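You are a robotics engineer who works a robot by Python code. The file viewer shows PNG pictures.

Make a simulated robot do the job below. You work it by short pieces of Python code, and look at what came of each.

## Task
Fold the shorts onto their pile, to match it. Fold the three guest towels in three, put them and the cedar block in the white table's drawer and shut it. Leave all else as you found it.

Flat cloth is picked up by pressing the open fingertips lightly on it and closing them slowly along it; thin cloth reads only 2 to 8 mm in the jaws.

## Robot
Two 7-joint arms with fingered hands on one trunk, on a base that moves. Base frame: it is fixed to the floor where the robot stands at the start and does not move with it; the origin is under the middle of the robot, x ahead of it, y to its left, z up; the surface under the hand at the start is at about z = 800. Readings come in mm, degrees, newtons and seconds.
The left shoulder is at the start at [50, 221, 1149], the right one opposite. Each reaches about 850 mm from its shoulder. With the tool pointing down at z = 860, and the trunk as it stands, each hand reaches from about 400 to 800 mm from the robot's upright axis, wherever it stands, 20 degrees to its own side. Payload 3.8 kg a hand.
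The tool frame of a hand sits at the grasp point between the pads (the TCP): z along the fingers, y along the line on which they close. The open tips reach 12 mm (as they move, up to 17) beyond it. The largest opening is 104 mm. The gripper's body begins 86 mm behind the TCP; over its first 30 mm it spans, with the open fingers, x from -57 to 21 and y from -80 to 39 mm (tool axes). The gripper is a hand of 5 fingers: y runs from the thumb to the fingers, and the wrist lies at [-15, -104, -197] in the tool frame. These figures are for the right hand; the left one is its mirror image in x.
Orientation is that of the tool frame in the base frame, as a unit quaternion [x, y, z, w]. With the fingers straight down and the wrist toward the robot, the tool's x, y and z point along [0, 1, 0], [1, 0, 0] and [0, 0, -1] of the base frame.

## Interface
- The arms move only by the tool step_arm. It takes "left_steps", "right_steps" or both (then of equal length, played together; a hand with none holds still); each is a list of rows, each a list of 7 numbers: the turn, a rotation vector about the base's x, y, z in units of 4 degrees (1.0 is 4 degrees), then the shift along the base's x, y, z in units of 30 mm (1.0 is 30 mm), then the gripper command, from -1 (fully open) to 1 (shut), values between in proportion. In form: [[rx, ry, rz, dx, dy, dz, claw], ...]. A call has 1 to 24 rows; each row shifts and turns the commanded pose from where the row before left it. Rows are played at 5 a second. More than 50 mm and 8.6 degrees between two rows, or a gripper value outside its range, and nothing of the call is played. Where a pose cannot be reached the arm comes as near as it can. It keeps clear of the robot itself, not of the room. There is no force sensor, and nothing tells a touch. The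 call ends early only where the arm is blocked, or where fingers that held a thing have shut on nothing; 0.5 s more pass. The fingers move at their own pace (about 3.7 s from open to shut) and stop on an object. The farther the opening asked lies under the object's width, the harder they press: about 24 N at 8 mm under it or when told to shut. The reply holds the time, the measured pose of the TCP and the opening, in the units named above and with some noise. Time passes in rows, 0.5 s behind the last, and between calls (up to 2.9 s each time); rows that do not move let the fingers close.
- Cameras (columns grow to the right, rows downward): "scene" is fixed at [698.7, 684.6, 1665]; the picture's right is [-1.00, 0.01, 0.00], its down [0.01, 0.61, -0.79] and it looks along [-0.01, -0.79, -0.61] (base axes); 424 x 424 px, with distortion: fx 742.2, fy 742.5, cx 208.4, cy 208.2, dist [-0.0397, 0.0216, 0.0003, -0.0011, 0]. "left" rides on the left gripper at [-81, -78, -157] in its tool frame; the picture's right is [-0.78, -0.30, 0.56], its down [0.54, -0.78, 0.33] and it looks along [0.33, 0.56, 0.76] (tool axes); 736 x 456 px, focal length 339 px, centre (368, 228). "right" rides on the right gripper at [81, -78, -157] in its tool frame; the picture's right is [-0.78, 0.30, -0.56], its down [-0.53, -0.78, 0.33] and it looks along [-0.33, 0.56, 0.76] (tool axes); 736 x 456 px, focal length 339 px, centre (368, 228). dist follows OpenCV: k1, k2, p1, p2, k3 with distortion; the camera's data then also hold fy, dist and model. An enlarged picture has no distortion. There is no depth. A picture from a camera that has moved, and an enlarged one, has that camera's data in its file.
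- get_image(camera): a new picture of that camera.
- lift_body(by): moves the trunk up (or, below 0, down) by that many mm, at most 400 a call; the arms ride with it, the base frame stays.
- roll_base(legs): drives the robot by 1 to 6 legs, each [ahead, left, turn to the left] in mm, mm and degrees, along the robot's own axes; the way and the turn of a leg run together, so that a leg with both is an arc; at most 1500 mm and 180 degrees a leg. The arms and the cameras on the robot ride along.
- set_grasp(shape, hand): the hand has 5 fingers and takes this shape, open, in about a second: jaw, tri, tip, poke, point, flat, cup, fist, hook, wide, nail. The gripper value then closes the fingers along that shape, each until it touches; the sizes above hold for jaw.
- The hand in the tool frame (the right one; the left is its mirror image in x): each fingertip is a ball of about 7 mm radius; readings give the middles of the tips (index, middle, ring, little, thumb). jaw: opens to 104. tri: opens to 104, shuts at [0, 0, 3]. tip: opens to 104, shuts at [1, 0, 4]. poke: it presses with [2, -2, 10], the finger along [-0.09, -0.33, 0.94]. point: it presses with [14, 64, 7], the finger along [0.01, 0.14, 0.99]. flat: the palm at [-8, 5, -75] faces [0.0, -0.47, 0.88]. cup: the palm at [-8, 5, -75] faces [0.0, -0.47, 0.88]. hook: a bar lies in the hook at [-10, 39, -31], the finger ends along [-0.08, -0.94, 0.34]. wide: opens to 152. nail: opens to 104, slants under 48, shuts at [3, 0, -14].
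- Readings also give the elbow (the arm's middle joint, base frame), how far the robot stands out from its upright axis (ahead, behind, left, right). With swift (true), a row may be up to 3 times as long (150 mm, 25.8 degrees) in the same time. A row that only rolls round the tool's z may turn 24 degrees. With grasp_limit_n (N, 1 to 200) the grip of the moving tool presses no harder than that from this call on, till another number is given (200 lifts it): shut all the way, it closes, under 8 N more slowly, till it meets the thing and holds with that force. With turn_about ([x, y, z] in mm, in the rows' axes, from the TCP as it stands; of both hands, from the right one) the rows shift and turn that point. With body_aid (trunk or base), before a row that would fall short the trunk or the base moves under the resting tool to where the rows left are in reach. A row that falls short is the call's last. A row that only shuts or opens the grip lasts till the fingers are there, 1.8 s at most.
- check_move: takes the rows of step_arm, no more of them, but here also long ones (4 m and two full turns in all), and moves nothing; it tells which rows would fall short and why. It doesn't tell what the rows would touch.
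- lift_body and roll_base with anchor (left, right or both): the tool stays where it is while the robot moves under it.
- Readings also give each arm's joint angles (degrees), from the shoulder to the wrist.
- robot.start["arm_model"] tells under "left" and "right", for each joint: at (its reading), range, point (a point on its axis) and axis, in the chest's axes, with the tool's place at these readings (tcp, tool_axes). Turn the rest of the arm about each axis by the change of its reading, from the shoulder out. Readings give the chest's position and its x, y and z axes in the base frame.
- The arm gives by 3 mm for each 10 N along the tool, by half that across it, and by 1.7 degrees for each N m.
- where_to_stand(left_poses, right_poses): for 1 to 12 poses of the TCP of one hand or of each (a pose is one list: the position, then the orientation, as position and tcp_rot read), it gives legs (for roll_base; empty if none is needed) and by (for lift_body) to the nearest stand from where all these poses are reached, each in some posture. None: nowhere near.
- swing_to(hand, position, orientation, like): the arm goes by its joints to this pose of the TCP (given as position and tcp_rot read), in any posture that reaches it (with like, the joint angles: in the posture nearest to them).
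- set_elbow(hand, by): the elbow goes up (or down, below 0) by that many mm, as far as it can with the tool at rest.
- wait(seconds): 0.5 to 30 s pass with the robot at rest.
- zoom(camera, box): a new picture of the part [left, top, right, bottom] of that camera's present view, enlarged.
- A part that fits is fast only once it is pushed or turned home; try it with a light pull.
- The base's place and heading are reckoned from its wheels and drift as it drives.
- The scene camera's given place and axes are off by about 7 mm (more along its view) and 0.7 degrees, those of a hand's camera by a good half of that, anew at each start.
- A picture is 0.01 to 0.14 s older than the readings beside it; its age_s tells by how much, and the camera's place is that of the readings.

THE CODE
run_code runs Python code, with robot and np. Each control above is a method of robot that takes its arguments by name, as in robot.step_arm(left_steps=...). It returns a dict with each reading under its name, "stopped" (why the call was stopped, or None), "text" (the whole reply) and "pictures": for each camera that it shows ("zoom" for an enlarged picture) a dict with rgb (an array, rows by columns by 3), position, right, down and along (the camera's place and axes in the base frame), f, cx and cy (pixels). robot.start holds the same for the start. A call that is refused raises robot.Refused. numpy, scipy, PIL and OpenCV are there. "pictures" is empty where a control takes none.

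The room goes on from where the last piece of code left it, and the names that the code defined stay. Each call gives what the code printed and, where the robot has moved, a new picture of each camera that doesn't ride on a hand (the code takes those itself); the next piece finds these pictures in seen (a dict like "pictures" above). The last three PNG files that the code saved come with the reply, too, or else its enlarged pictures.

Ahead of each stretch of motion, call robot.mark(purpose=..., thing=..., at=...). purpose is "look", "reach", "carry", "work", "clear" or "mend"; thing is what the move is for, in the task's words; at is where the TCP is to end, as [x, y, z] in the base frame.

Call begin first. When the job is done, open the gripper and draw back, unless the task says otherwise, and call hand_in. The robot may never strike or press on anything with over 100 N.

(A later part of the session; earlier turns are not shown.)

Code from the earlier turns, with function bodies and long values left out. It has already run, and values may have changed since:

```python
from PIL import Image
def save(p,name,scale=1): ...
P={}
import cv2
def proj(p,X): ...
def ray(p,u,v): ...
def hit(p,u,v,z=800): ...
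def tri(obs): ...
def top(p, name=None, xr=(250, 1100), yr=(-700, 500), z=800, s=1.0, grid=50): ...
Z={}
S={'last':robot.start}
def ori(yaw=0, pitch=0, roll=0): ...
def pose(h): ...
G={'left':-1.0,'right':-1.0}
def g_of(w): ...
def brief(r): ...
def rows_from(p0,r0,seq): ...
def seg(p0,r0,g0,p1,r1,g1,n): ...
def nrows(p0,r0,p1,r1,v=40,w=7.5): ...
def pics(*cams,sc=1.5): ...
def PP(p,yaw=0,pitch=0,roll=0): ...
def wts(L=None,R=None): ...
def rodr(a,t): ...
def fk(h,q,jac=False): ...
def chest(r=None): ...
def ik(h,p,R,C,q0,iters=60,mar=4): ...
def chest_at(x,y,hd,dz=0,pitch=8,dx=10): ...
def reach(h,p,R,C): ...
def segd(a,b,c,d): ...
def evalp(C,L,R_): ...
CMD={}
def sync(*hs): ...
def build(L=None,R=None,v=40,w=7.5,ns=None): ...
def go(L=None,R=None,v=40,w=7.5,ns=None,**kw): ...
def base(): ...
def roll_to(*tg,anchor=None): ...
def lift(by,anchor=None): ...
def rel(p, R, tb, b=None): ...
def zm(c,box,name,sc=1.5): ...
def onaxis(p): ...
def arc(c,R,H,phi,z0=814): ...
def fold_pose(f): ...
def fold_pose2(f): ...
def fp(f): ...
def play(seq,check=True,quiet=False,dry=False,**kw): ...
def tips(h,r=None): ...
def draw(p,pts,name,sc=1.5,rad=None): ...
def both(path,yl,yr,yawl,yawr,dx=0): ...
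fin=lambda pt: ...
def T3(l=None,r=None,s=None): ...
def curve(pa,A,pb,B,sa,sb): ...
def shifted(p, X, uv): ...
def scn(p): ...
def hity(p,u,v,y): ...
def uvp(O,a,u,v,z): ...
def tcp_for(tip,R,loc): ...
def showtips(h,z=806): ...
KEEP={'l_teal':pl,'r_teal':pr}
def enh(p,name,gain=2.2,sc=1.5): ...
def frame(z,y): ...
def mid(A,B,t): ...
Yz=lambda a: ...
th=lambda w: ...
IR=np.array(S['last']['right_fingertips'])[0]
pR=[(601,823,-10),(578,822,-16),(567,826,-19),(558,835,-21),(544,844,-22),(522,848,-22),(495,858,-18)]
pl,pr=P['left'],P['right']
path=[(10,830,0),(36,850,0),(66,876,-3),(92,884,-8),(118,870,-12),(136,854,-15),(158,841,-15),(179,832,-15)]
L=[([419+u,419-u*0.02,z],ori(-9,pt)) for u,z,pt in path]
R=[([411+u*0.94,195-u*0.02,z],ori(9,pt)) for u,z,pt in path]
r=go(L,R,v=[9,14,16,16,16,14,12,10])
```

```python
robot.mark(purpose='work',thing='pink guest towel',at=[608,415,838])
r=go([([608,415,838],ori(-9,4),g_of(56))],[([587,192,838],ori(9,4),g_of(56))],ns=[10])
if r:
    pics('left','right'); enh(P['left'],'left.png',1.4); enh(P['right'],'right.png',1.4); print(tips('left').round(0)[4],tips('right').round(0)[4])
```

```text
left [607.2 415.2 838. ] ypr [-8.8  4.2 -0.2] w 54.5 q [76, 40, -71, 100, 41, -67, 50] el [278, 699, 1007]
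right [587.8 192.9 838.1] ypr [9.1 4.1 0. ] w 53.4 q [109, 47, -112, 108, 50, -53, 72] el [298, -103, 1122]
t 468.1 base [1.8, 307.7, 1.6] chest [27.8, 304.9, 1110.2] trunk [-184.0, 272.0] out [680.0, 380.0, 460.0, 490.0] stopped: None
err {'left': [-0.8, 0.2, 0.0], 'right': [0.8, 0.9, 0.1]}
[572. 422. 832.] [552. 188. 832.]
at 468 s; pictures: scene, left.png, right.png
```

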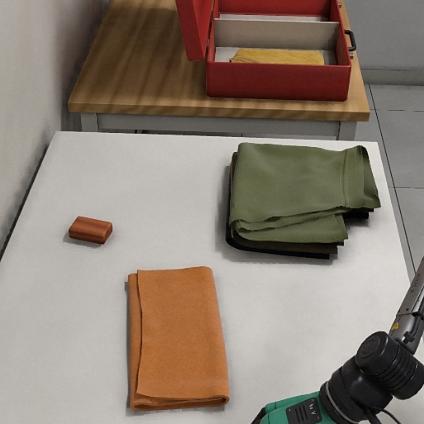

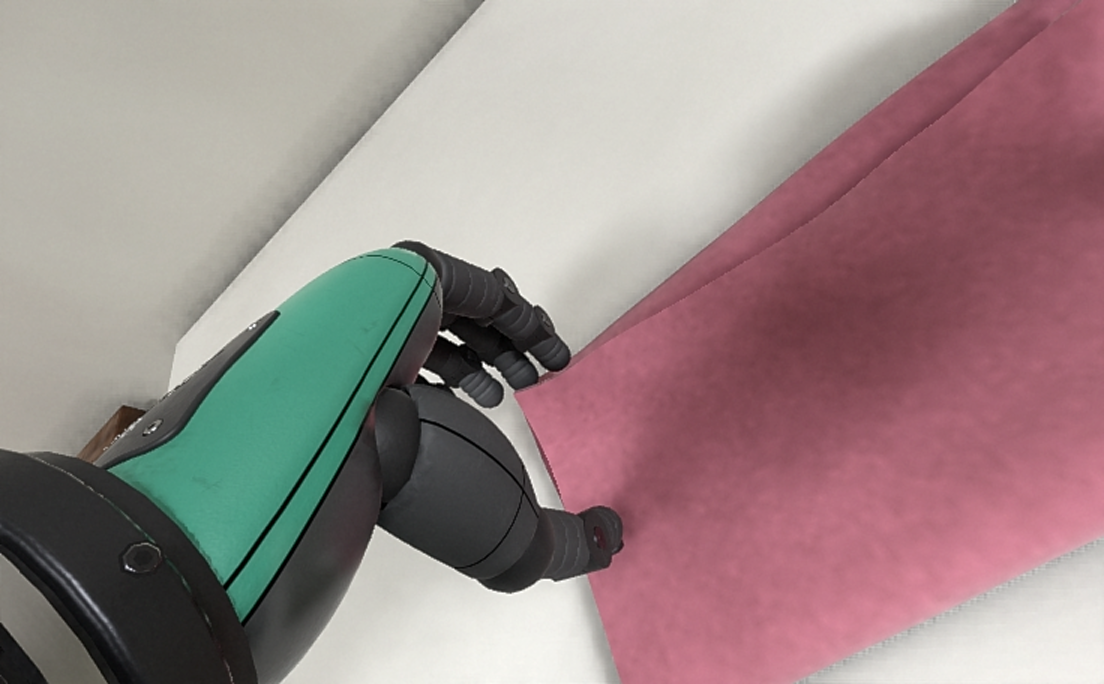

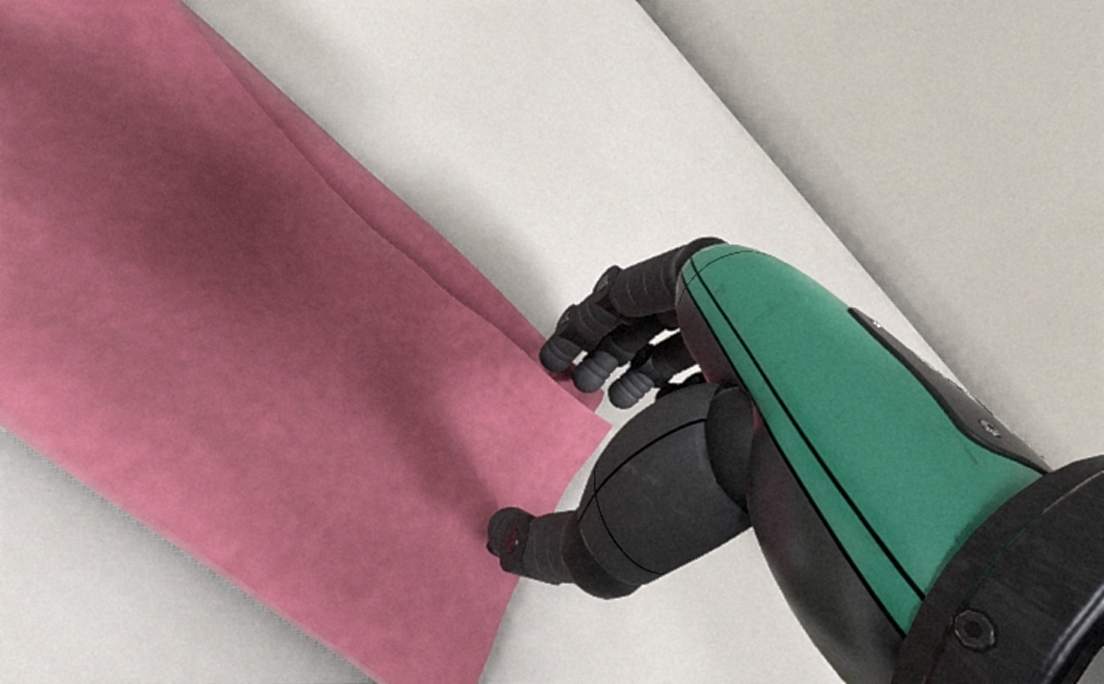

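```python
pics('left','right','scene')
print(S['last']['text'])
```

```text
t: 468.1
left_position: [607.2, 415.2, 838.0]
left_tcp_rot: [0.759, 0.65, 0.023, 0.029]
left_width: 54.5
left_shape: jaw
left_fingertips: [[-6.1, 34.8, 3.7], [10.8, 35.2, 4.0], [26.8, 35.0, 1.3], [43.3, 38.4, -12.2], [1.4, -35.9, 3.1]]
left_joint angles: [75.5, 39.7, -70.9, 99.8, 40.7, -66.8, 50.5]
left_elbow: [278.1, 699.0, 1006.8]
right_position: [587.8, 192.9, 838.1]
right_tcp_rot: [0.648, 0.76, 0.027, 0.023]
right_width: 53.4
right_shape: jaw
right_fingertips: [[5.6, 35.1, 4.4], [-11.3, 34.9, 4.1], [-27.7, 34.5, -0.3], [-41.7, 36.7, -12.4], [0.5, -36.0, 3.2]]
right_joint angles: [108.9, 46.9, -111.6, 107.8, 49.7, -53.1, 71.7]
right_elbow: [297.9, -103.1, 1122.0]
left joints allow a turn about the tool's z of: [120.0, -130.0]
right joints allow a turn about the tool's z of: [140.0, -30.0]
trunk travel left (down, up): [-184.0, 272.0]
robot x, y, heading: [1.8, 307.7, 1.6]
stands out: [680.0, 380.0, 460.0, 490.0]
chest position: [27.8, 304.9, 1110.2]
chest axes: [[0.9809, 0.028, -0.1922], [-0.0285, 0.9996, 0.0], [0.1922, 0.0055, 0.9813]]
at 468 s; pictures: left.png, right.png, scene.png
```

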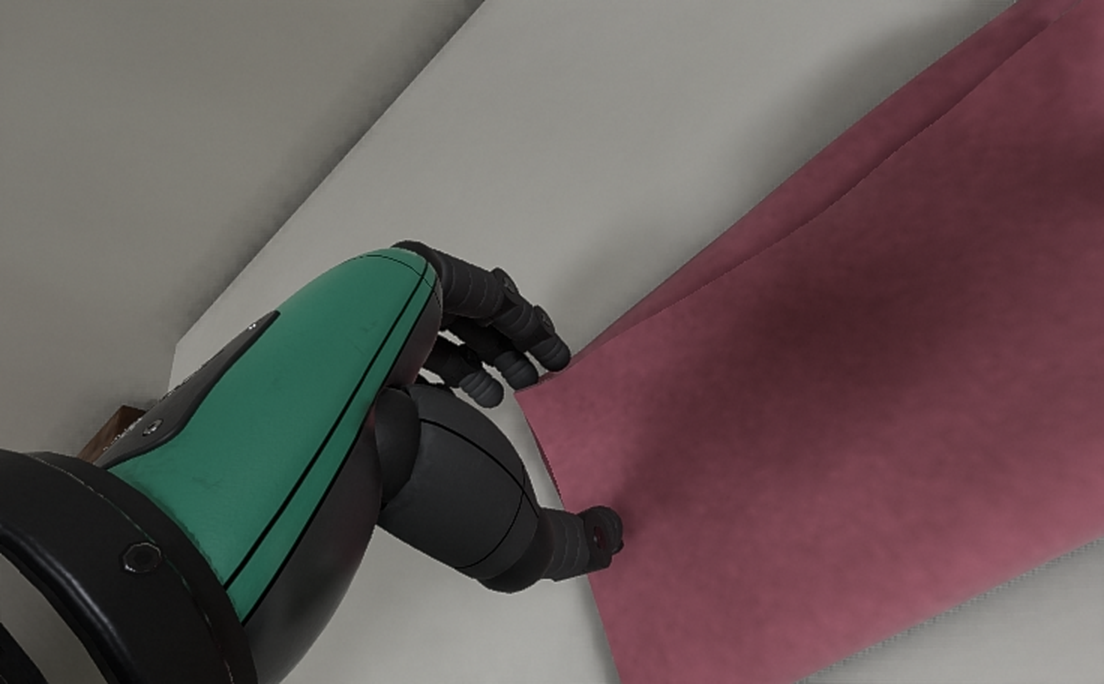

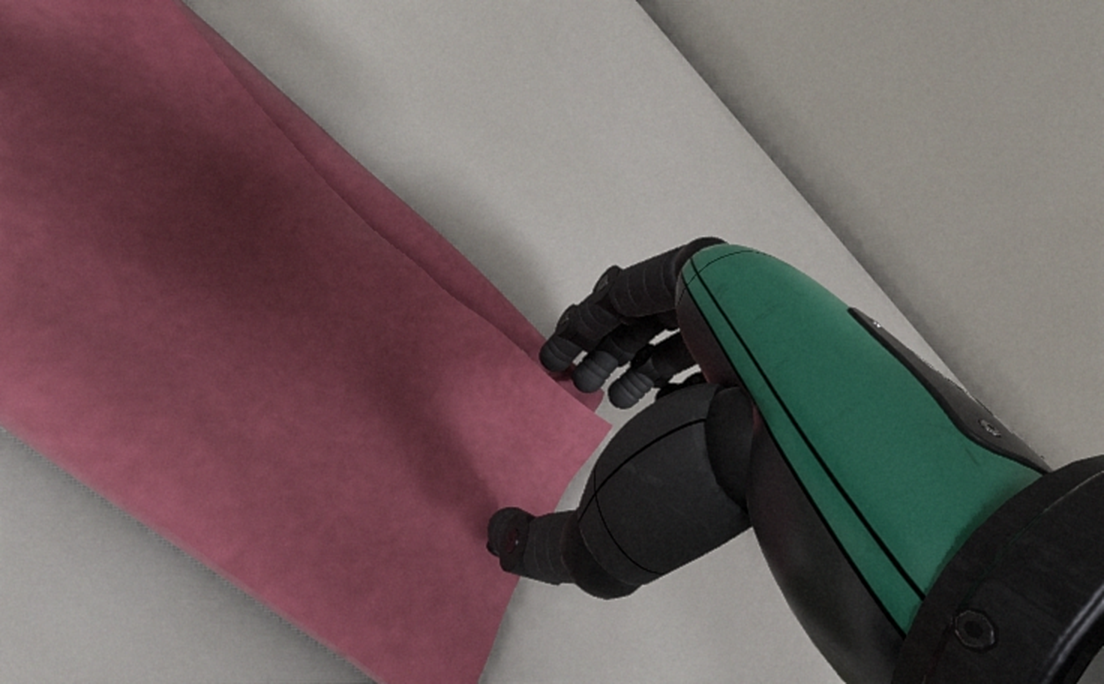

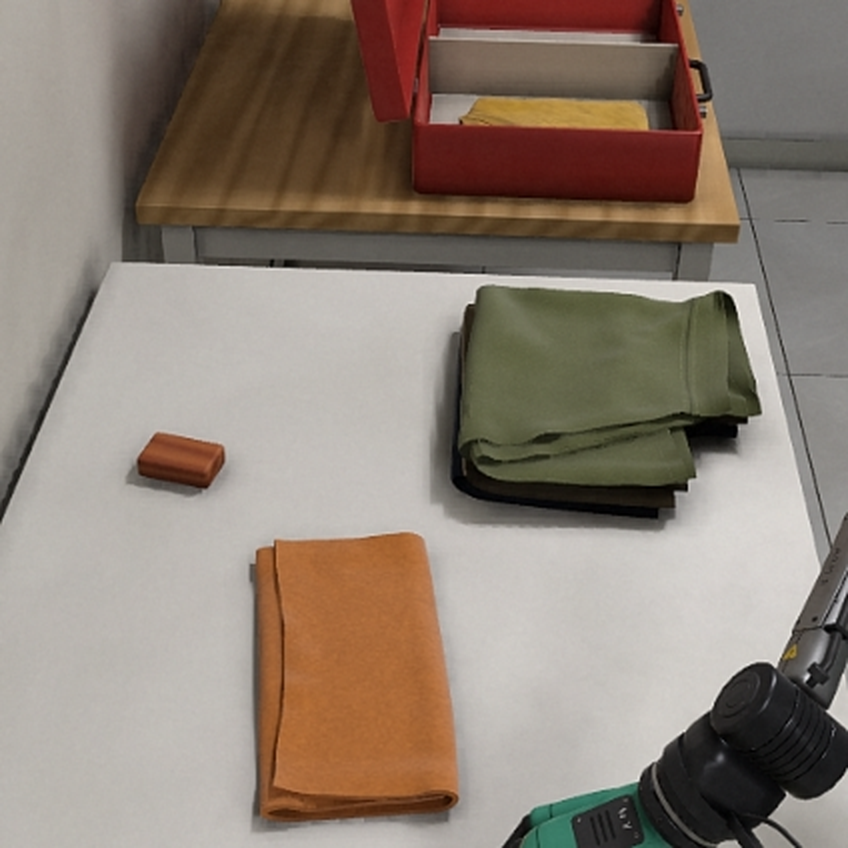

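```python
for k in ['l_h3','r_h3','l_h4']:
    p=KEEP[k]; print(k,np.round(p['position']),np.round(p['along'],2)); enh(p,k+'.png',1.6)
for k in KEEP: print(k,np.round(KEEP[k]['position']),np.round(KEEP[k]['along'],2))
print(robot.start['arm_model'])
```

```text
l_h3 [ 468.  571. 1217.] [ 0.68 -0.49 -0.54]
r_h3 [ 545.   66. 1362.] [ 0.56  0.8  -0.22]
l_h4 [ 475.  421. 1099.] [ 0.8  -0.06 -0.6 ]
l_teal [ 366.  683. 1127.] [ 0.47  0.26 -0.85]
r_teal [ 363.  607. 1129.] [ 0.47 -0.24 -0.85]
l_roll [ 474.  684. 1036.] [ 0.6   0.24 -0.76]
r_roll [ 472.  600. 1038.] [ 0.6  -0.24 -0.76]
l_pk [ 380.  669. 1056.] [ 0.19  0.31 -0.93]
r_pk [ 368.  610. 1058.] [ 0.21 -0.3  -0.93]
l_pink [ 558.  715. 1106.] [ 0.79  0.17 -0.59]
r_pink [ 624.  629. 1074.] [ 0.65 -0.29 -0.7 ]
l_h1 [ 480.  780. 1086.] [ 0.71 -0.31 -0.64]
r_h1 [ 680.  624. 1299.] [ 0.03 -0.64 -0.77]
l_h2 [ 480.  779. 1086.] [ 0.71 -0.31 -0.64]
r_h2 [ 730.  536. 1114.] [ 0.21 -0.61 -0.77]
l_h3 [ 468.  571. 1217.] [ 0.68 -0.49 -0.54]
r_h3 [ 545.   66. 1362.] [ 0.56  0.8  -0.22]
l_h4 [ 475.  421. 1099.] [ 0.8  -0.06 -0.6 ]
r_h4 [ 572.  144. 1211.] [ 0.67  0.7  -0.23]
{'left': {'at': [77.39, 25.53, -55.86, 100.74, 41.1, -97.96, 55.28], 'range': [[-66.0, 170.0], [-23.0, 147.0], [-147.0, 147.0], [2.0, 144.0], [-164.0, 164.0], [-115.0, 115.0], [-172.0, 172.0]], 'point': [[39.7, 152.2, 0.2], [39.7, 221.2, 0.2], [116.9, 258.9, -17.0], [310.8, 324.9, -43.4], [370.3, 247.9, 5.8], [436.8, 66.3, 117.0], [475.6, 66.1, 78.0]], 'axis': [[0.0, -1.0, 0.0001], [0.2181, 0.0001, 0.9759], [-0.8807, -0.4309, 0.1968], [0.0555, -0.5065, -0.8605], [-0.2981, 0.8141, -0.4984], [-0.5846, -0.5685, -0.5789], [-0.7061, 0.005, 0.7081]], 'slides': [False, False, False, False, False, False, False], 'tcp': [567.3, 50.3, -64.0], 'tool_axes': [[0.0045, 1.0, -0.0025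], [0.9905, -0.0041, 0.1377], [0.1377, -0.0031, -0.9905]]}, 'right': {'at': [-11.14, 56.46, 32.95, 124.12, 59.53, -78.46, 12.94], 'range': [[-66.0, 170.0], [-23.0, 147.0], [-147.0, 147.0], [2.0, 144.0], [-164.0, 164.0], [-115.0, 115.0], [-172.0, 172.0]], 'point': [[39.7, -152.0, 0.2], [39.7, -221.0, 0.2], [30.4, -294.0, -47.2], [35.5, -473.3, -149.7], [133.4, -475.7, -101.8], [314.9, -426.9, 18.3], [354.0, -426.5, -20.5]], 'axis': [[0.0, -1.0, 0.0001], [-0.9812, 0.0, 0.193], [-0.1067, -0.8335, -0.5421], [-0.3987, -0.4636, 0.7913], [0.8139, 0.2188, 0.5382], [0.1621, -0.9751, 0.1512], [0.7094, 0.0087, -0.7047]], 'slides': [False, False, False, False, False, False, False], 'tcp': [446.3, -410.0, -162.0], 'tool_axes': [[-0.0044, 1.0, 0.0078], [0.9898, 0.0033, 0.1425], [0.1424, 0.0084, -0.9898]]}}
at 468 s; pictures: l_h3.png, r_h3.png, l_h4.png
```

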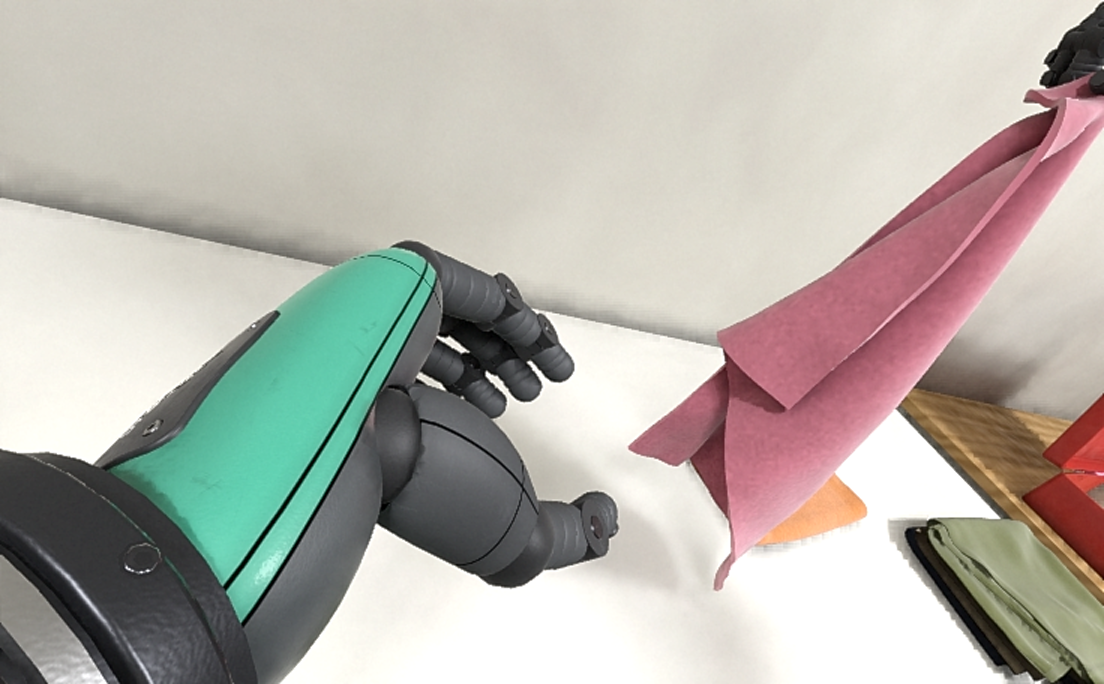

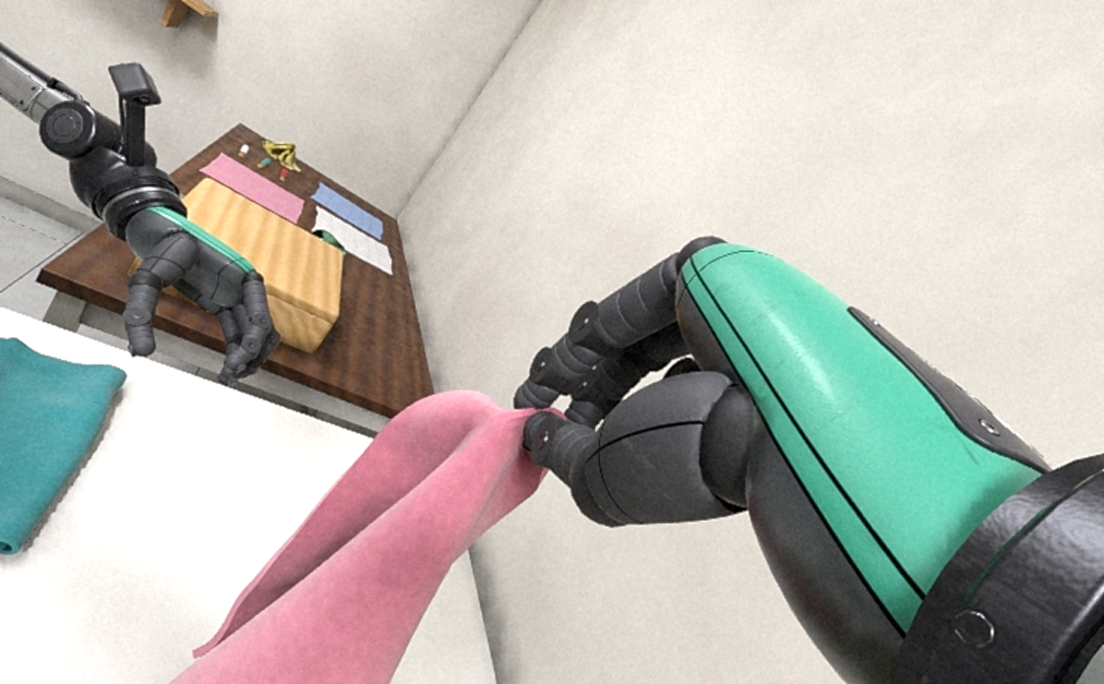

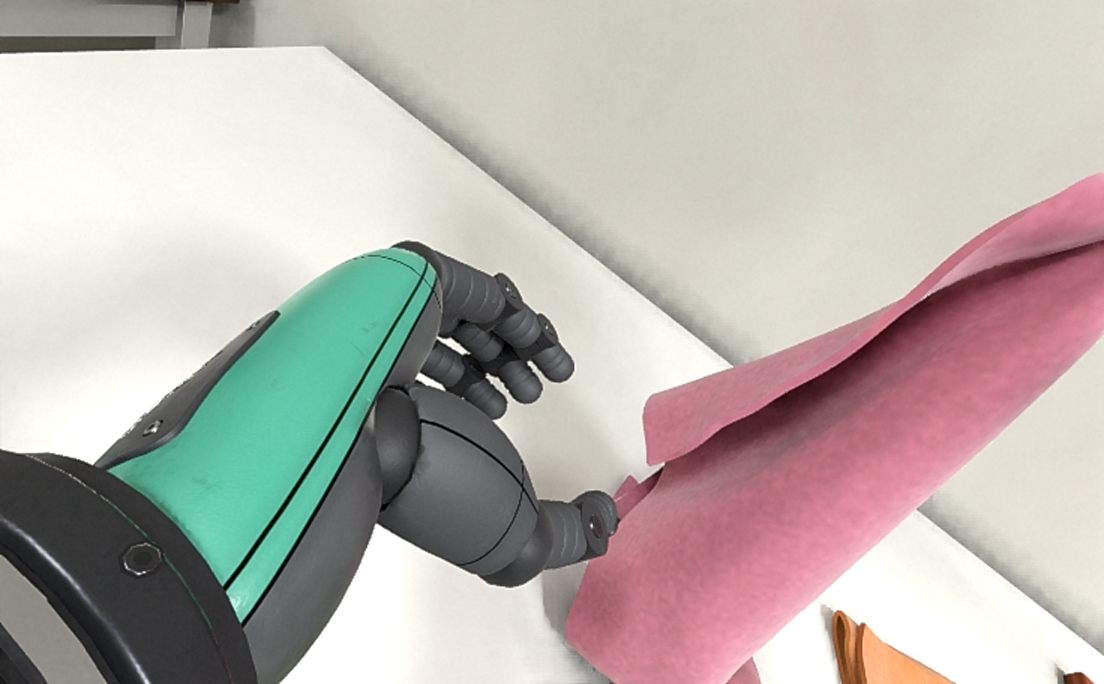

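```python
HB=np.array([10,39,-31.])
def hookpose(B,p,yaw=0): R=ori(yaw,p); return np.array(B,float)-R.apply(HB),R
for tb in [(-150,290,1.6),(-150,260,1.6)]:
  for pt in [60,70]:
    W=[]
    for p,R in [((330,520,930),ori(0,30)),((250,530,800),ori(0,55)),hookpose((300,535,745),pt),hookpose((338,535,740),pt),hookpose((338,535,698),pt),hookpose((200,535,698),pt),hookpose((68,535,698),pt),hookpose((68,535,760),pt)]:
        W.append(rel(p,R,tb))
    print(tb,pt); go(L=[([560,470,930],ori(0,15))]+W,dry=True)
```

```text
(-150, 290, 1.6) 60
CHECK n=26 ['left hand would fall short: row 6, 7, 8, 9, 10 (row 6: joint 4 at its end (1 is at the shoulder); short by 14.0 mm and 2.0 degrees; another posture of the arm reaches the last pose; with body_aid the robot looks for a place from which the rows are in reach)']
(-150, 290, 1.6) 70
CHECK n=27 ['left hand would fall short: row 5, 6, 7, 8, 9, 10, 11 (row 5: joint 4 at its end (1 is at the shoulder); short by 13.0 mm and 2.0 degrees; another posture of the arm reaches the last pose; with body_aid the robot looks for a place from which the rows are in reach)']
(-150, 260, 1.6) 60
CHECK n=27 ['left hand would fall short: row 6, 7, 8, 9, 10, 11 (row 6: joint 4 at its end (1 is at the shoulder); short by 11.0 mm and 1.0 degrees; another posture of the arm reaches the last pose; with body_aid the robot looks for a place from which the rows are in reach)']
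(-150, 260, 1.6) 70
CHECK n=28 ['left hand would fall short: row 6, 7, 8, 9, 10 (row 6: joint 4 at its end (1 is at the shoulder); short by 11.0 mm and 1.0 degrees; another posture of the arm reaches the last pose; with body_aid the robot looks for a place from which the rows are in reach)']
at 468 s; pictures: scene
```

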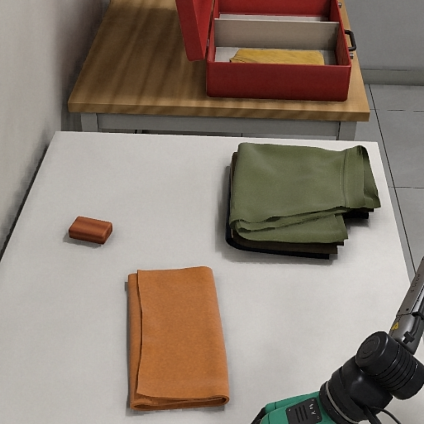

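```python
robot.mark(purpose='clear',thing='pink guest towel',at=[595,430,905])
go(L=[([595,430,905],ori(-5,6))],R=[([600,193,905],ori(9,4))],v=30)
robot.mark(purpose='reach',thing="white table's drawer",at=[285,530,765])
roll_to((-150,295,-2))
pics('left','right'); KEEP['l_d0']=P['left']; KEEP['r_d0']=P['right']
```

```text
left [594.6 430.1 905.5] ypr [-4.9  6.1 -0.1] w 54.6 q [79, 43, -66, 107, 43, -76, 54] el [275, 713, 1027]
right [600.1 193.6 905.3] ypr [9.1 4.1 0. ] w 53.4 q [116, 47, -108, 107, 60, -57, 64] el [294, -103, 1147]
t 469.3 base [1.8, 307.7, 1.6] chest [28.2, 305.3, 1109.2] trunk [-184.0, 272.0] out [660.0, 380.0, 480.0, 490.0] stopped: None
err {'left': [-0.4, 0.1, 0.5], 'right': [0.1, 0.6, 0.3]}
left [446.2 378.5 904.4] ypr [-8.6  5.9 -0.1] w 54.6 q [79, 43, -66, 107, 43, -76, 54] el [146, 682, 1027]
right [436.8 142.7 904.1] ypr [5.4 4.  0.1] w 53.5 q [115, 47, -108, 106, 60, -57, 64] el [112, -133, 1147]
t 471.3 base [-150.3, 295.5, -2.0] chest [-127.0, 291.2, 1109.2] trunk [-184.0, 272.0] out [660.0, 390.0, 480.0, 490.0] stopped: None
at 471 s; pictures: scene, left.png, right.png
```

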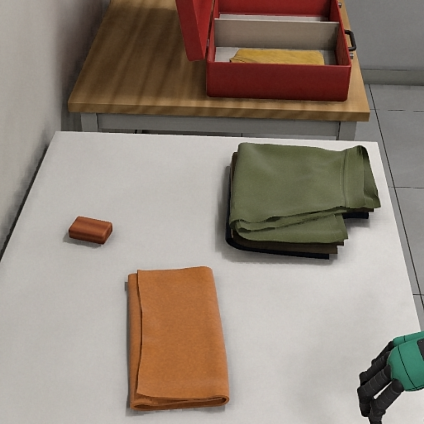

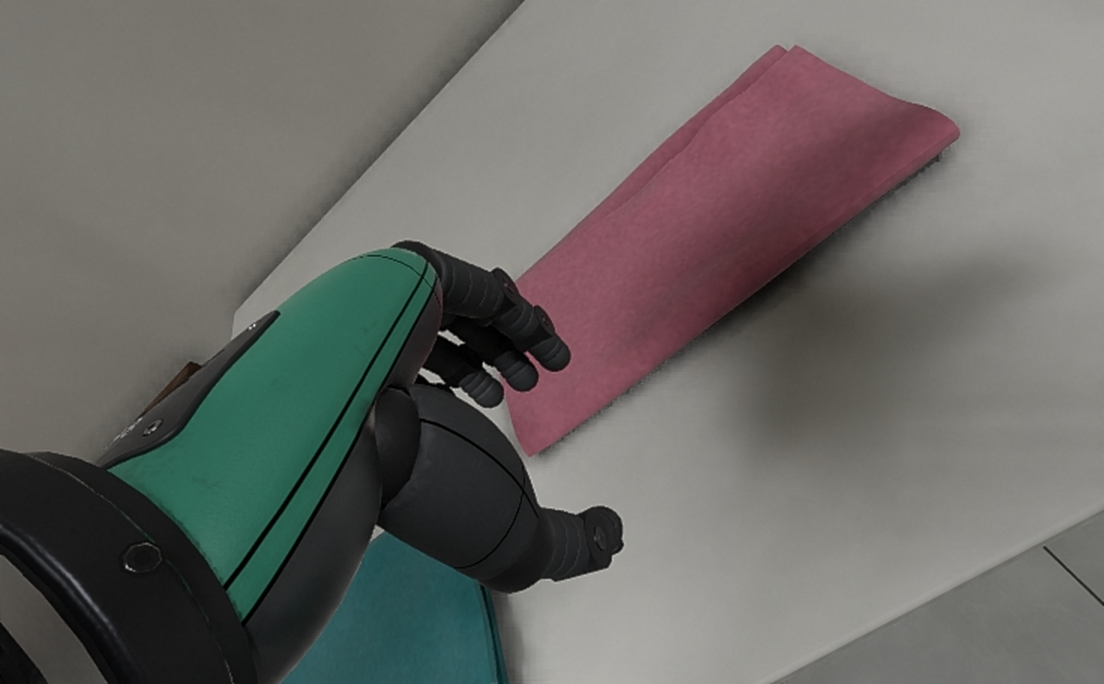

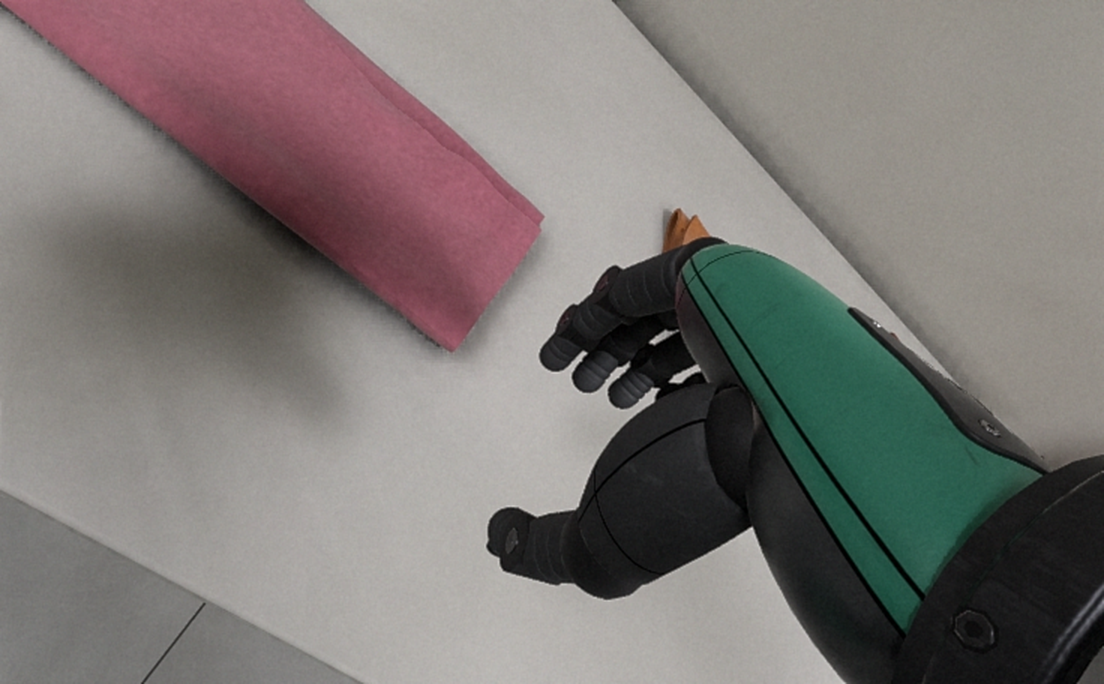

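```python
pl=P['left']; pr=P['right']
print('edge',[hit(pl,u/1.5,v/1.5,803).round() for u,v in [(770,680),(1100,512)]],[hit(pr,u/1.5,v/1.5,803).round() for u,v in [(0,490),(360,680)]])
print('pink',[hit(pl,u/1.5,v/1.5,815).round() for u,v in [(530,455),(958,135),(778,45)]],[hit(pr,u/1.5,v/1.5,815).round() for u,v in [(452,350),(543,217)]])
robot.mark(purpose='reach',thing="white table's drawer",at=[275,528,735])
r=go(L=[([375,470,872],ori(-4,18)),([305,520,815],ori(-2,36)),([275,528,735],ori(-2,58))],v=40)
if r: pics('left'); KEEP['l_d1']=P['left']; enh(P['left'],'left.png',1.7)
```

```text
edge [array([361., 382., 803.]), array([355., 254., 803.])] [array([354., 278., 803.]), array([351., 132., 803.])]
pink [array([510., 438., 815.]), array([498., 167., 815.]), array([638., 159., 815.])] [array([501., 175., 815.]), array([644., 172., 815.])]
left [274.4 528.3 735.6] ypr [-1.9 58.1 -0.2] w 54.7 q [31, 70, -89, 117, -79, -79, 132] el [-28, 773, 982]
right [436.5 142.8 904.5] ypr [5.4 4.  0.1] w 53.5 q [115, 47, -108, 106, 60, -57, 64] el [112, -133, 1148]
t 473.7 base [-150.2, 295.6, -2.0] chest [-127.8, 291.3, 1109.8] trunk [-184.0, 272.0] out [660.0, 390.0, 550.0, 490.0] stopped: None
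err {'left': [-0.6, 0.3, 0.6]}
at 474 s; pictures: scene, left.png
```

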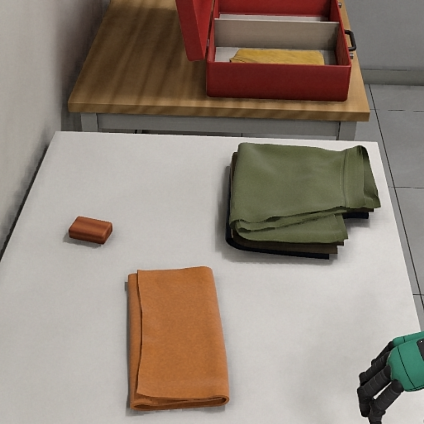

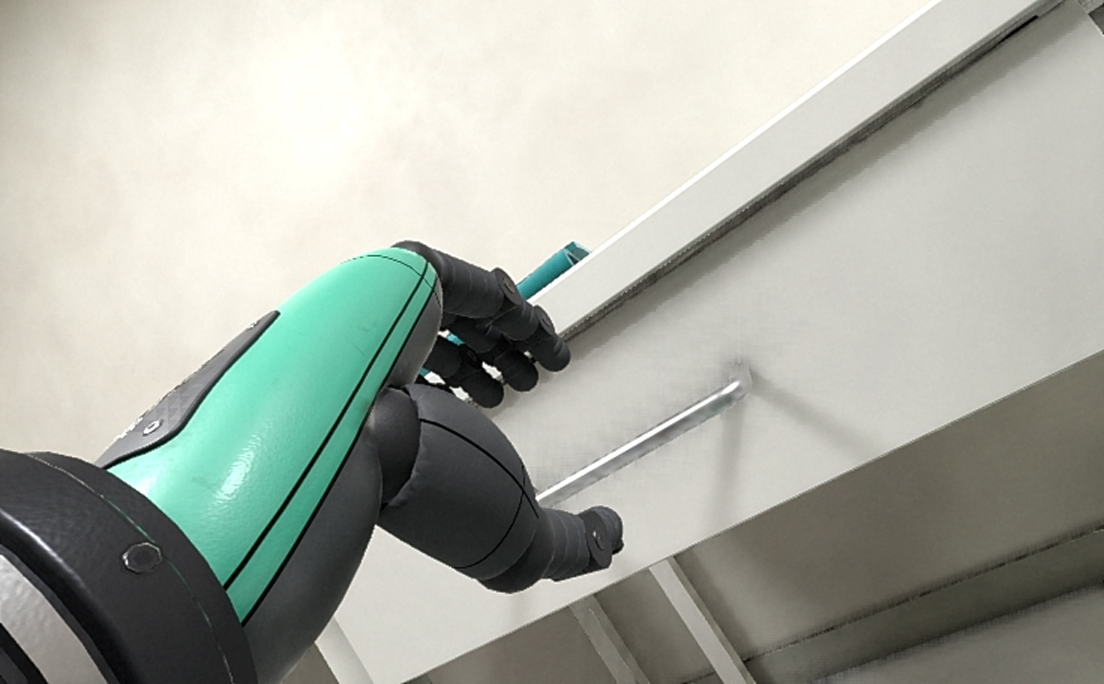

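```python
r=robot.set_grasp(shape='hook',hand='left'); S['last']=r; sync('left'); G['left']=-1.0; print(r['text'])
pics('left'); KEEP['l_d2']=P['left']; enh(P['left'],'left.png',1.5)
z=zm('left',[330,200,550,360],'zl',1.5)
def hitx(p,u,v,x): d=ray(p,u,v); o=np.asarray(p['position'],float); return o+d*(x-o[0])/d[0]
p=KEEP['l_d1']; print(p['position'])
for nm,u,v,x in [('bar r',738,390,338),('bar l',540,500,340),('post',745,372,368),('front bot',900,447,365),('front bot2',420,675,375),('top edge',700,175,364),('under',760,195,364),('front top',760,210,368),('front tr',1075,2,355)]:
    print(nm,hitx(p,u/1.5,v/1.5,x).round())
```

```text
t: 475.3
left_position: [274.7, 528.6, 735.1]
left_tcp_rot: [0.63, 0.608, 0.336, 0.347]
left_width: 40.0
left_shape: hook
left_fingertips: [[-8.1, 33.9, -17.3], [9.9, 39.4, -9.2], [27.6, 33.0, -14.1], [47.3, 26.1, -28.5], [-49.3, 49.2, -42.7]]
left_joint angles: [30.6, 70.0, -88.8, 116.6, -78.6, -79.0, 132.2]
left_elbow: [-28.0, 773.0, 982.0]
right_position: [436.4, 142.8, 904.5]
right_tcp_rot: [0.673, 0.739, 0.026, 0.023]
right_width: 53.5
right_shape: jaw
right_fingertips: [[5.6, 35.1, 4.4], [-11.3, 34.9, 4.1], [-27.7, 34.5, -0.3], [-41.7, 36.7, -12.4], [0.5, -36.0, 3.2]]
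right_joint angles: [115.3, 46.8, -108.1, 106.4, 60.4, -56.9, 64.2]
right_elbow: [112.1, -133.1, 1148.2]
trunk travel left (down, up): [-184.0, 272.0]
robot x, y, heading: [-150.2, 295.6, -2.0]
stands out: [660.0, 390.0, 550.0, 490.0]
chest position: [-127.9, 291.2, 1109.8]
chest axes: [[0.9806, -0.0362, -0.1925], [0.0369, 0.9993, 0.0], [0.1923, -0.0071, 0.9813]]
[ 97.1 453.6 751.8]
bar r [338. 468. 704.]
bar l [340. 582. 704.]
post [368. 462. 704.]
front bot [365. 423. 638.]
front bot2 [375. 748. 636.]
top edge [364. 427. 798.]
under [364. 410. 773.]
front top [368. 413. 767.]
front tr [355. 283. 765.]
at 475 s; pictures: scene, left.png, zl.png
```

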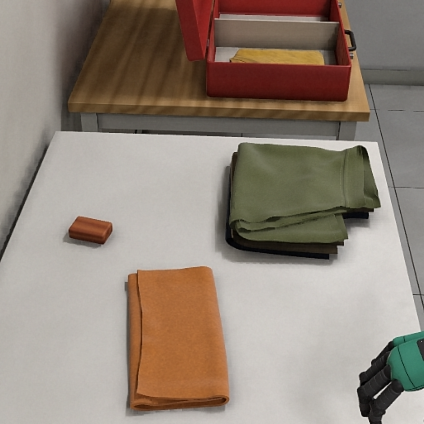

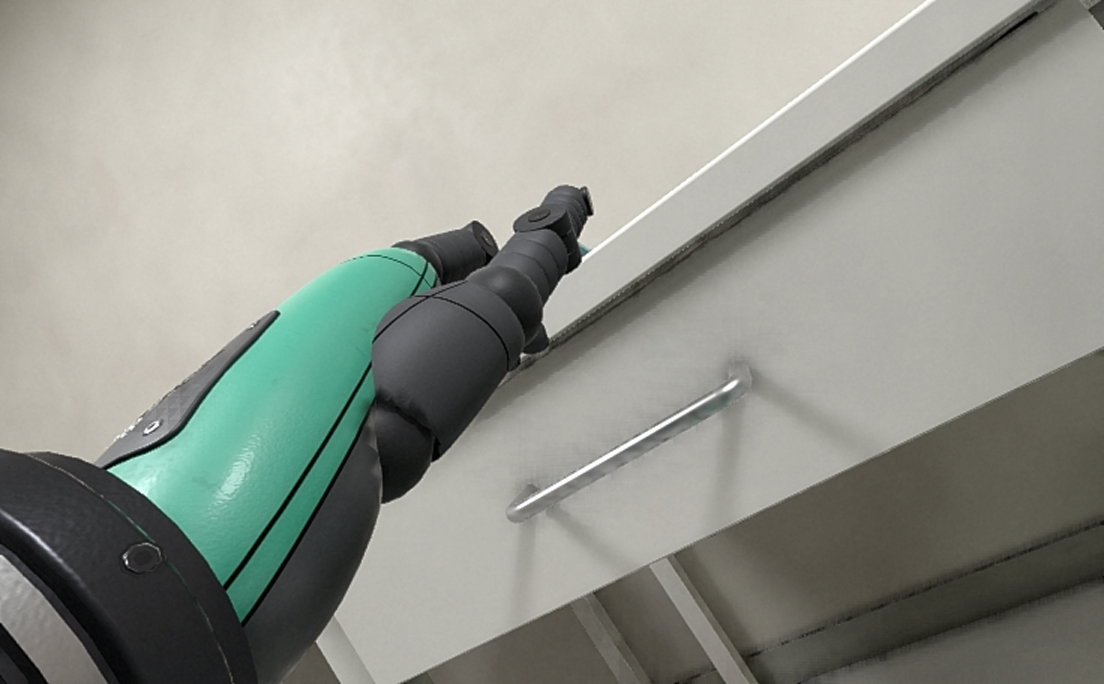

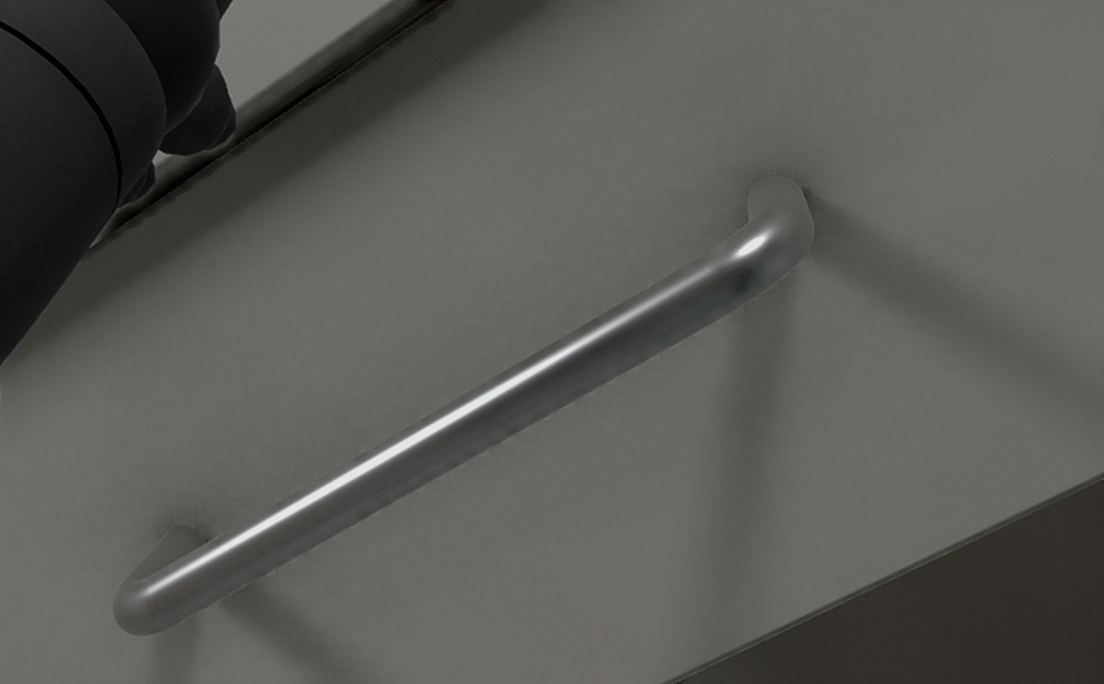

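```python
z=Z['zl']; KEEP['z_d2']=z
for z0 in [704,700]:
    A=hit(z,178/1.5,548/1.5,z0); B=hit(z,776/1.5,204/1.5,z0); C=hit(z,300/1.5,530/1.5,z0); D=hit(z,700/1.5,293/1.5,z0)
    u=(A-B)/np.linalg.norm(A-B); n=np.array([u[1],-u[0],0])
    print(z0,A.round(1),B.round(1),C.round(1),D.round(1),'len',np.linalg.norm(A-B).round(1),'standoff',((B-C)@n).round(1),((B-D)@n).round(1),'ang',np.degrees(np.arctan2(u[0],u[1])).round(1))
im=np.asarray(z['rgb']).astype(np.float32); im=np.clip((im-50)*2.4,0,255).astype(np.uint8)
Image.fromarray(cv2.resize(im,None,fx=1.5,fy=1.5,interpolation=cv2.INTER_CUBIC)).save('zl.png')
print(z['f'],z['position'])
```

```text
704 [374.7 605.  704. ] [371.  464.6 704. ] [329.7 558.8 704. ] [336.1 480.6 704. ] len 140.4 standoff 43.8 35.4 ang 1.5
700 [397.9 617.6 700. ] [393.9 465.5 700. ] [349.1 567.5 700. ] [356.  482.9 700. ] len 152.2 standoff 47.5 38.3 ang 1.5
966.6 [ 97.6 453.7 751.9]
at 475 s; pictures: zl.png
```

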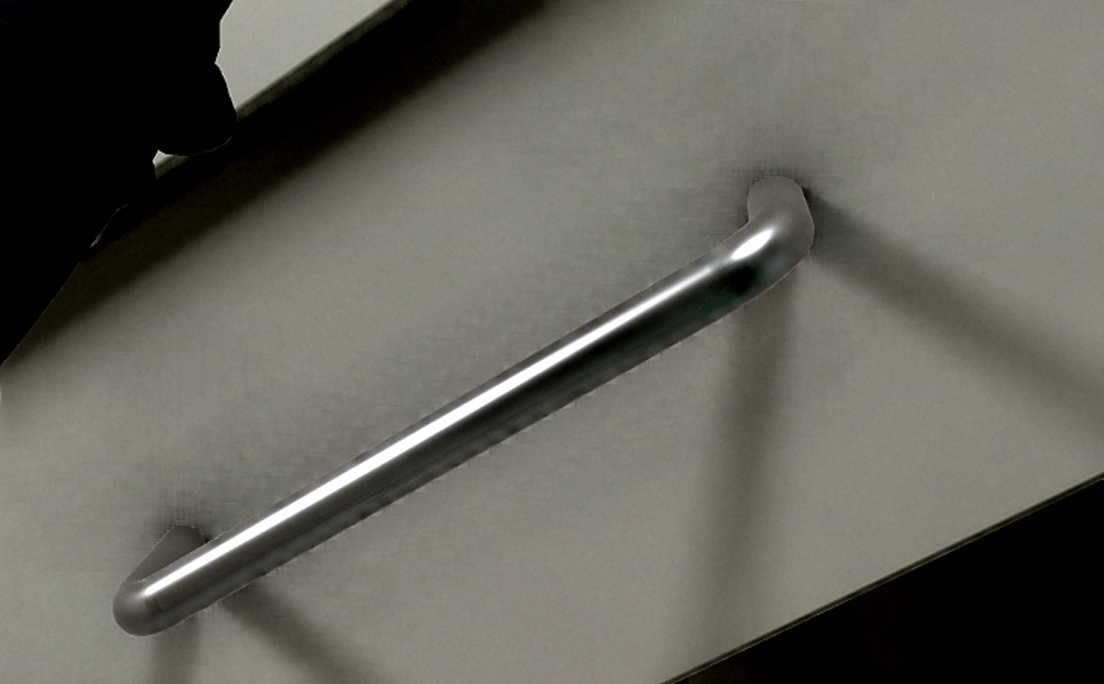

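```python
FT=np.array(S['last']['left_fingertips'])
Rh=ori(-11,68)
print((Rh.apply(FT)).round(1))
p=tcp_for([350,526,732],Rh,FT[1]); print(p)
robot.mark(purpose='reach',thing="drawer handle",at=p.tolist())
r=go(L=[(p,Rh)],v=25)
if r:
    print(tips('left').round(1)); pics('left'); KEEP['l_d3']=P['left']; enh(P['left'],'left.png',1.5); zm('left',[300,180,560,370],'zl',1.5)
```

```text
[[ -4.8  -7.3  37.9]
 [  8.    8.5  40. ]
 [  4.6  27.2  35.9]
 [ -7.3  49.6  34.9]
 [-30.2 -44.4  61.6]]
[341.9960344  517.47051803 692.02257547]
left [342.7 516.6 692.8] ypr [-10.9  68.3   0.1] w 40.0 q [35, 56, -88, 89, -93, -76, 150] el [5, 732, 930]
right [436.6 142.7 904.5] ypr [5.4 4.  0.1] w 53.5 q [115, 47, -108, 106, 60, -57, 64] el [112, -133, 1148]
t 476.6 base [-150.2, 295.6, -2.0] chest [-127.7, 291.2, 1109.7] trunk [-184.0, 272.0] out [660.0, 390.0, 510.0, 490.0] stopped: None
err {'left': [0.7, -0.9, 0.8]}
[[337.7 509.3 730.7]
 [348.9 525.8 731.1]
 [344.9 544.6 727.3]
 [332.3 565.8 723.9]
 [313.3 471.  753.4]]
at 477 s; pictures: scene, left.png, zl.png
```

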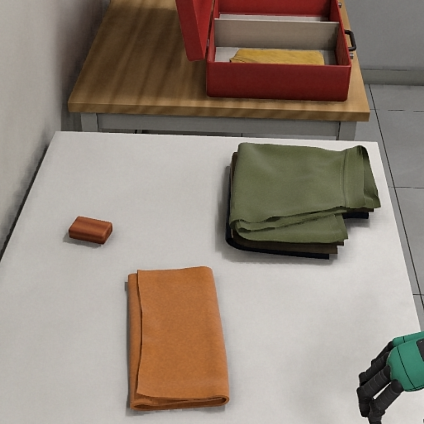

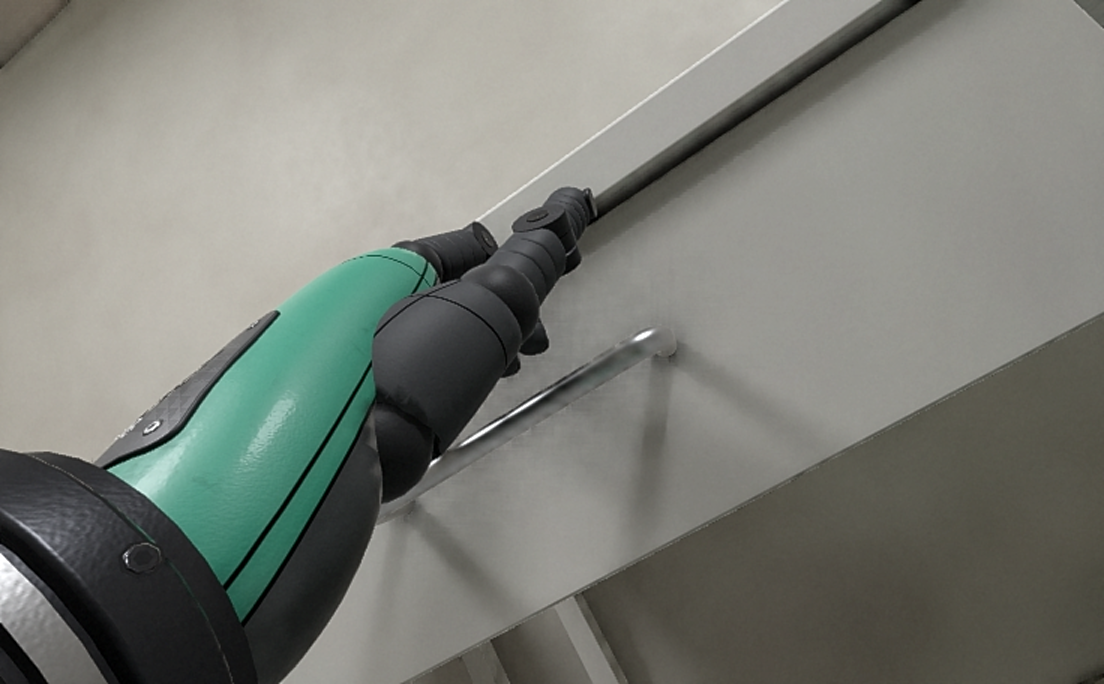

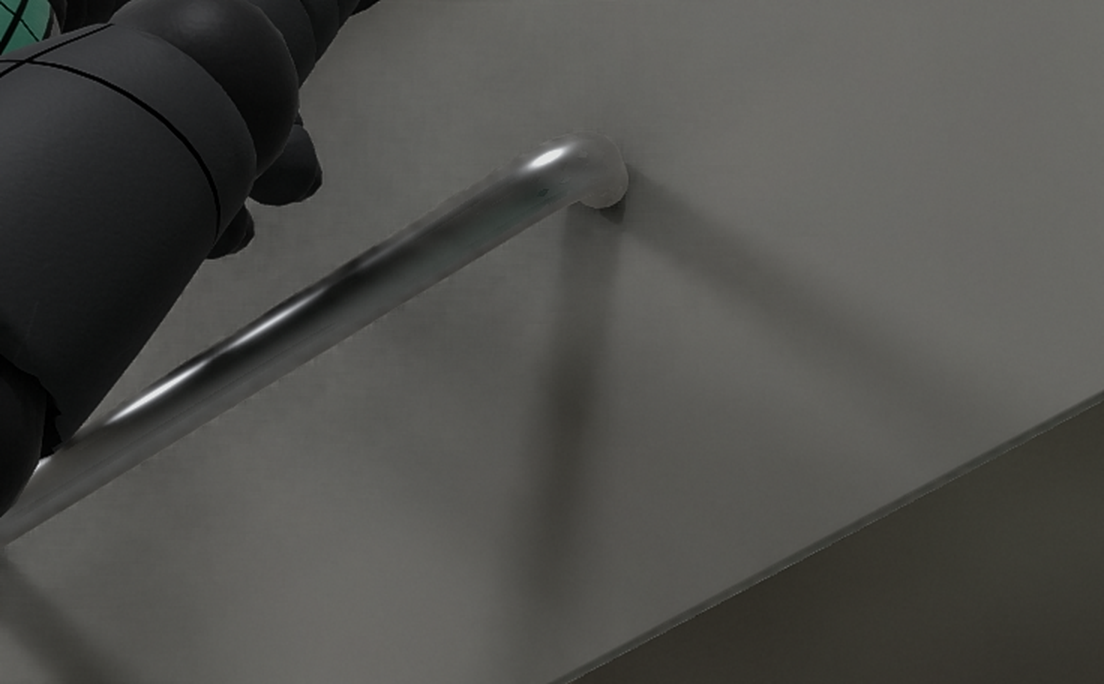

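```python
z2=KEEP['z_d2']; z3=Z['zl']; KEEP['z_d3']=z3
print('post',tri([(z2,776/1.5,204/1.5),(z3,600/1.5,180/1.5)]))
print('bar',curve(z3,[(200,388),(400,270),(480,218)],z2,[(150,611),(300,526),(720,288)],1.5,1.5))
print('front bottom',curve(KEEP['l_d3'],[(500,635),(700,528),(900,420),(1090,319)],KEEP['l_d2'],[(402,683),(670,558),(1103,350)],1.5,1.5))
print('table top edge',curve(KEEP['l_d3'],[(600,133),(760,16)],KEEP['l_d2'],[(590,255),(928,0)],1.5,1.5))
print('right side',curve(KEEP['l_d3'],[(1080,5),(1100,27)],KEEP['l_d2'],[(1078,0),(1103,33),(1190,150)],1.5,1.5))
print(z3['position'])
```

```text
post (array([372.01976476, 464.27012133, 703.74386933]), [np.float64(0.37197746798716436), np.float64(0.37197746798711473)])
bar [([336.0, 534.0, 703.0], np.float64(0.2)), ([337.0, 497.0, 703.0], np.float64(0.2)), ([335.0, 483.0, 703.0], np.float64(0.3))]
front bottom [([378.0, 590.0, 632.0], np.float64(0.8)), ([370.0, 490.0, 635.0], np.float64(0.2)), ([369.0, 406.0, 636.0], np.float64(0.7)), ([362.0, 343.0, 638.0], np.float64(0.5))]
table top edge [([364.0, 439.0, 798.0], np.float64(0.4)), ([360.0, 363.0, 798.0], np.float64(0.8))]
right side [([360.0, 280.0, 731.0], np.float64(0.1)), ([362.0, 279.0, 720.0], np.float64(0.1))]
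[155.8 470.1 677.1]
at 477 s; pictures: none, as the robot has not moved
```

```python
p0=CMD['left'][0]+[15,0,0]; p1=p0+[0.5,0,-36]; DD=np.array([-1,0.04,0]); DD/=np.linalg.norm(DD)
robot.mark(purpose='reach',thing="drawer handle",at=p1.tolist())
r=go(L=[(p0+[0,0,-4],Rh),(p1,Rh)],v=[15,11])
print(tips('left').round(1)); print(r['left_fingertips'])
pics('left'); enh(P['left'],'left0.png',1.5)
if not r['stopped'] and abs(pose('left')[0][2]-p1[2])<4:
    robot.mark(purpose='work',thing="white table's drawer",at=(p1+DD*270).tolist())
    r=go(L=[(p1+DD*30,Rh,-0.7),(p1+DD*190,ori(-8,66),-0.7)],v=[8,16])
    print(r['left_fingertips']); pics('left'); KEEP['l_d4']=P['left']; enh(P['left'],'left.png',1.5)
```

```text
left [359.  516.5 659.4] ypr [-12.5  68.3   1.3] w 40.0 q [35, 49, -88, 77, -94, -76, 155] el [15, 708, 907]
right [435.9 142.3 904.8] ypr [5.4 4.1 0. ] w 53.5 q [115, 47, -108, 106, 60, -57, 64] el [112, -133, 1148]
t 478.1 base [-150.2, 295.6, -2.0] chest [-128.7, 290.8, 1110.0] trunk [-184.0, 272.0] out [660.0, 390.0, 490.0, 490.0] stopped: None
err {'left': [1.5, -1.0, 3.4]}
[[353.9 508.9 697.2]
 [363.5 525.3 698.3]
 [361.3 544.2 694.1]
 [349.3 565.7 693.2]
 [329.2 470.6 719.6]]
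[[-8.1, 33.9, -17.3], [9.8, 37.1, -11.8], [27.9, 30.9, -15.6], [46.6, 24.0, -30.1], [-50.3, 48.9, -41.2]]
left [171.4 524.  658.7] ypr [-9.6 65.9  0.9] w 33.1 q [18, 59, -94, 95, -99, -95, 144] el [-52, 744, 925]
right [436.2 142.4 904.8] ypr [5.4 4.  0.1] w 53.5 q [116, 47, -108, 106, 60, -57, 64] el [112, -133, 1147]
t 481.3 base [-150.2, 295.6, -2.0] chest [-127.6, 290.7, 1108.9] trunk [-184.0, 272.0] out [660.0, 390.0, 520.0, 490.0] stopped: None
err {'left': [3.8, -1.1, 2.7]}
[[-7.8, 23.2, -22.9], [9.2, 25.9, -16.9], [27.6, 20.3, -21.8], [46.7, 22.1, -32.5], [-48.7, 49.3, -42.2]]
at 481 s; pictures: scene, left0.png, left.png
```

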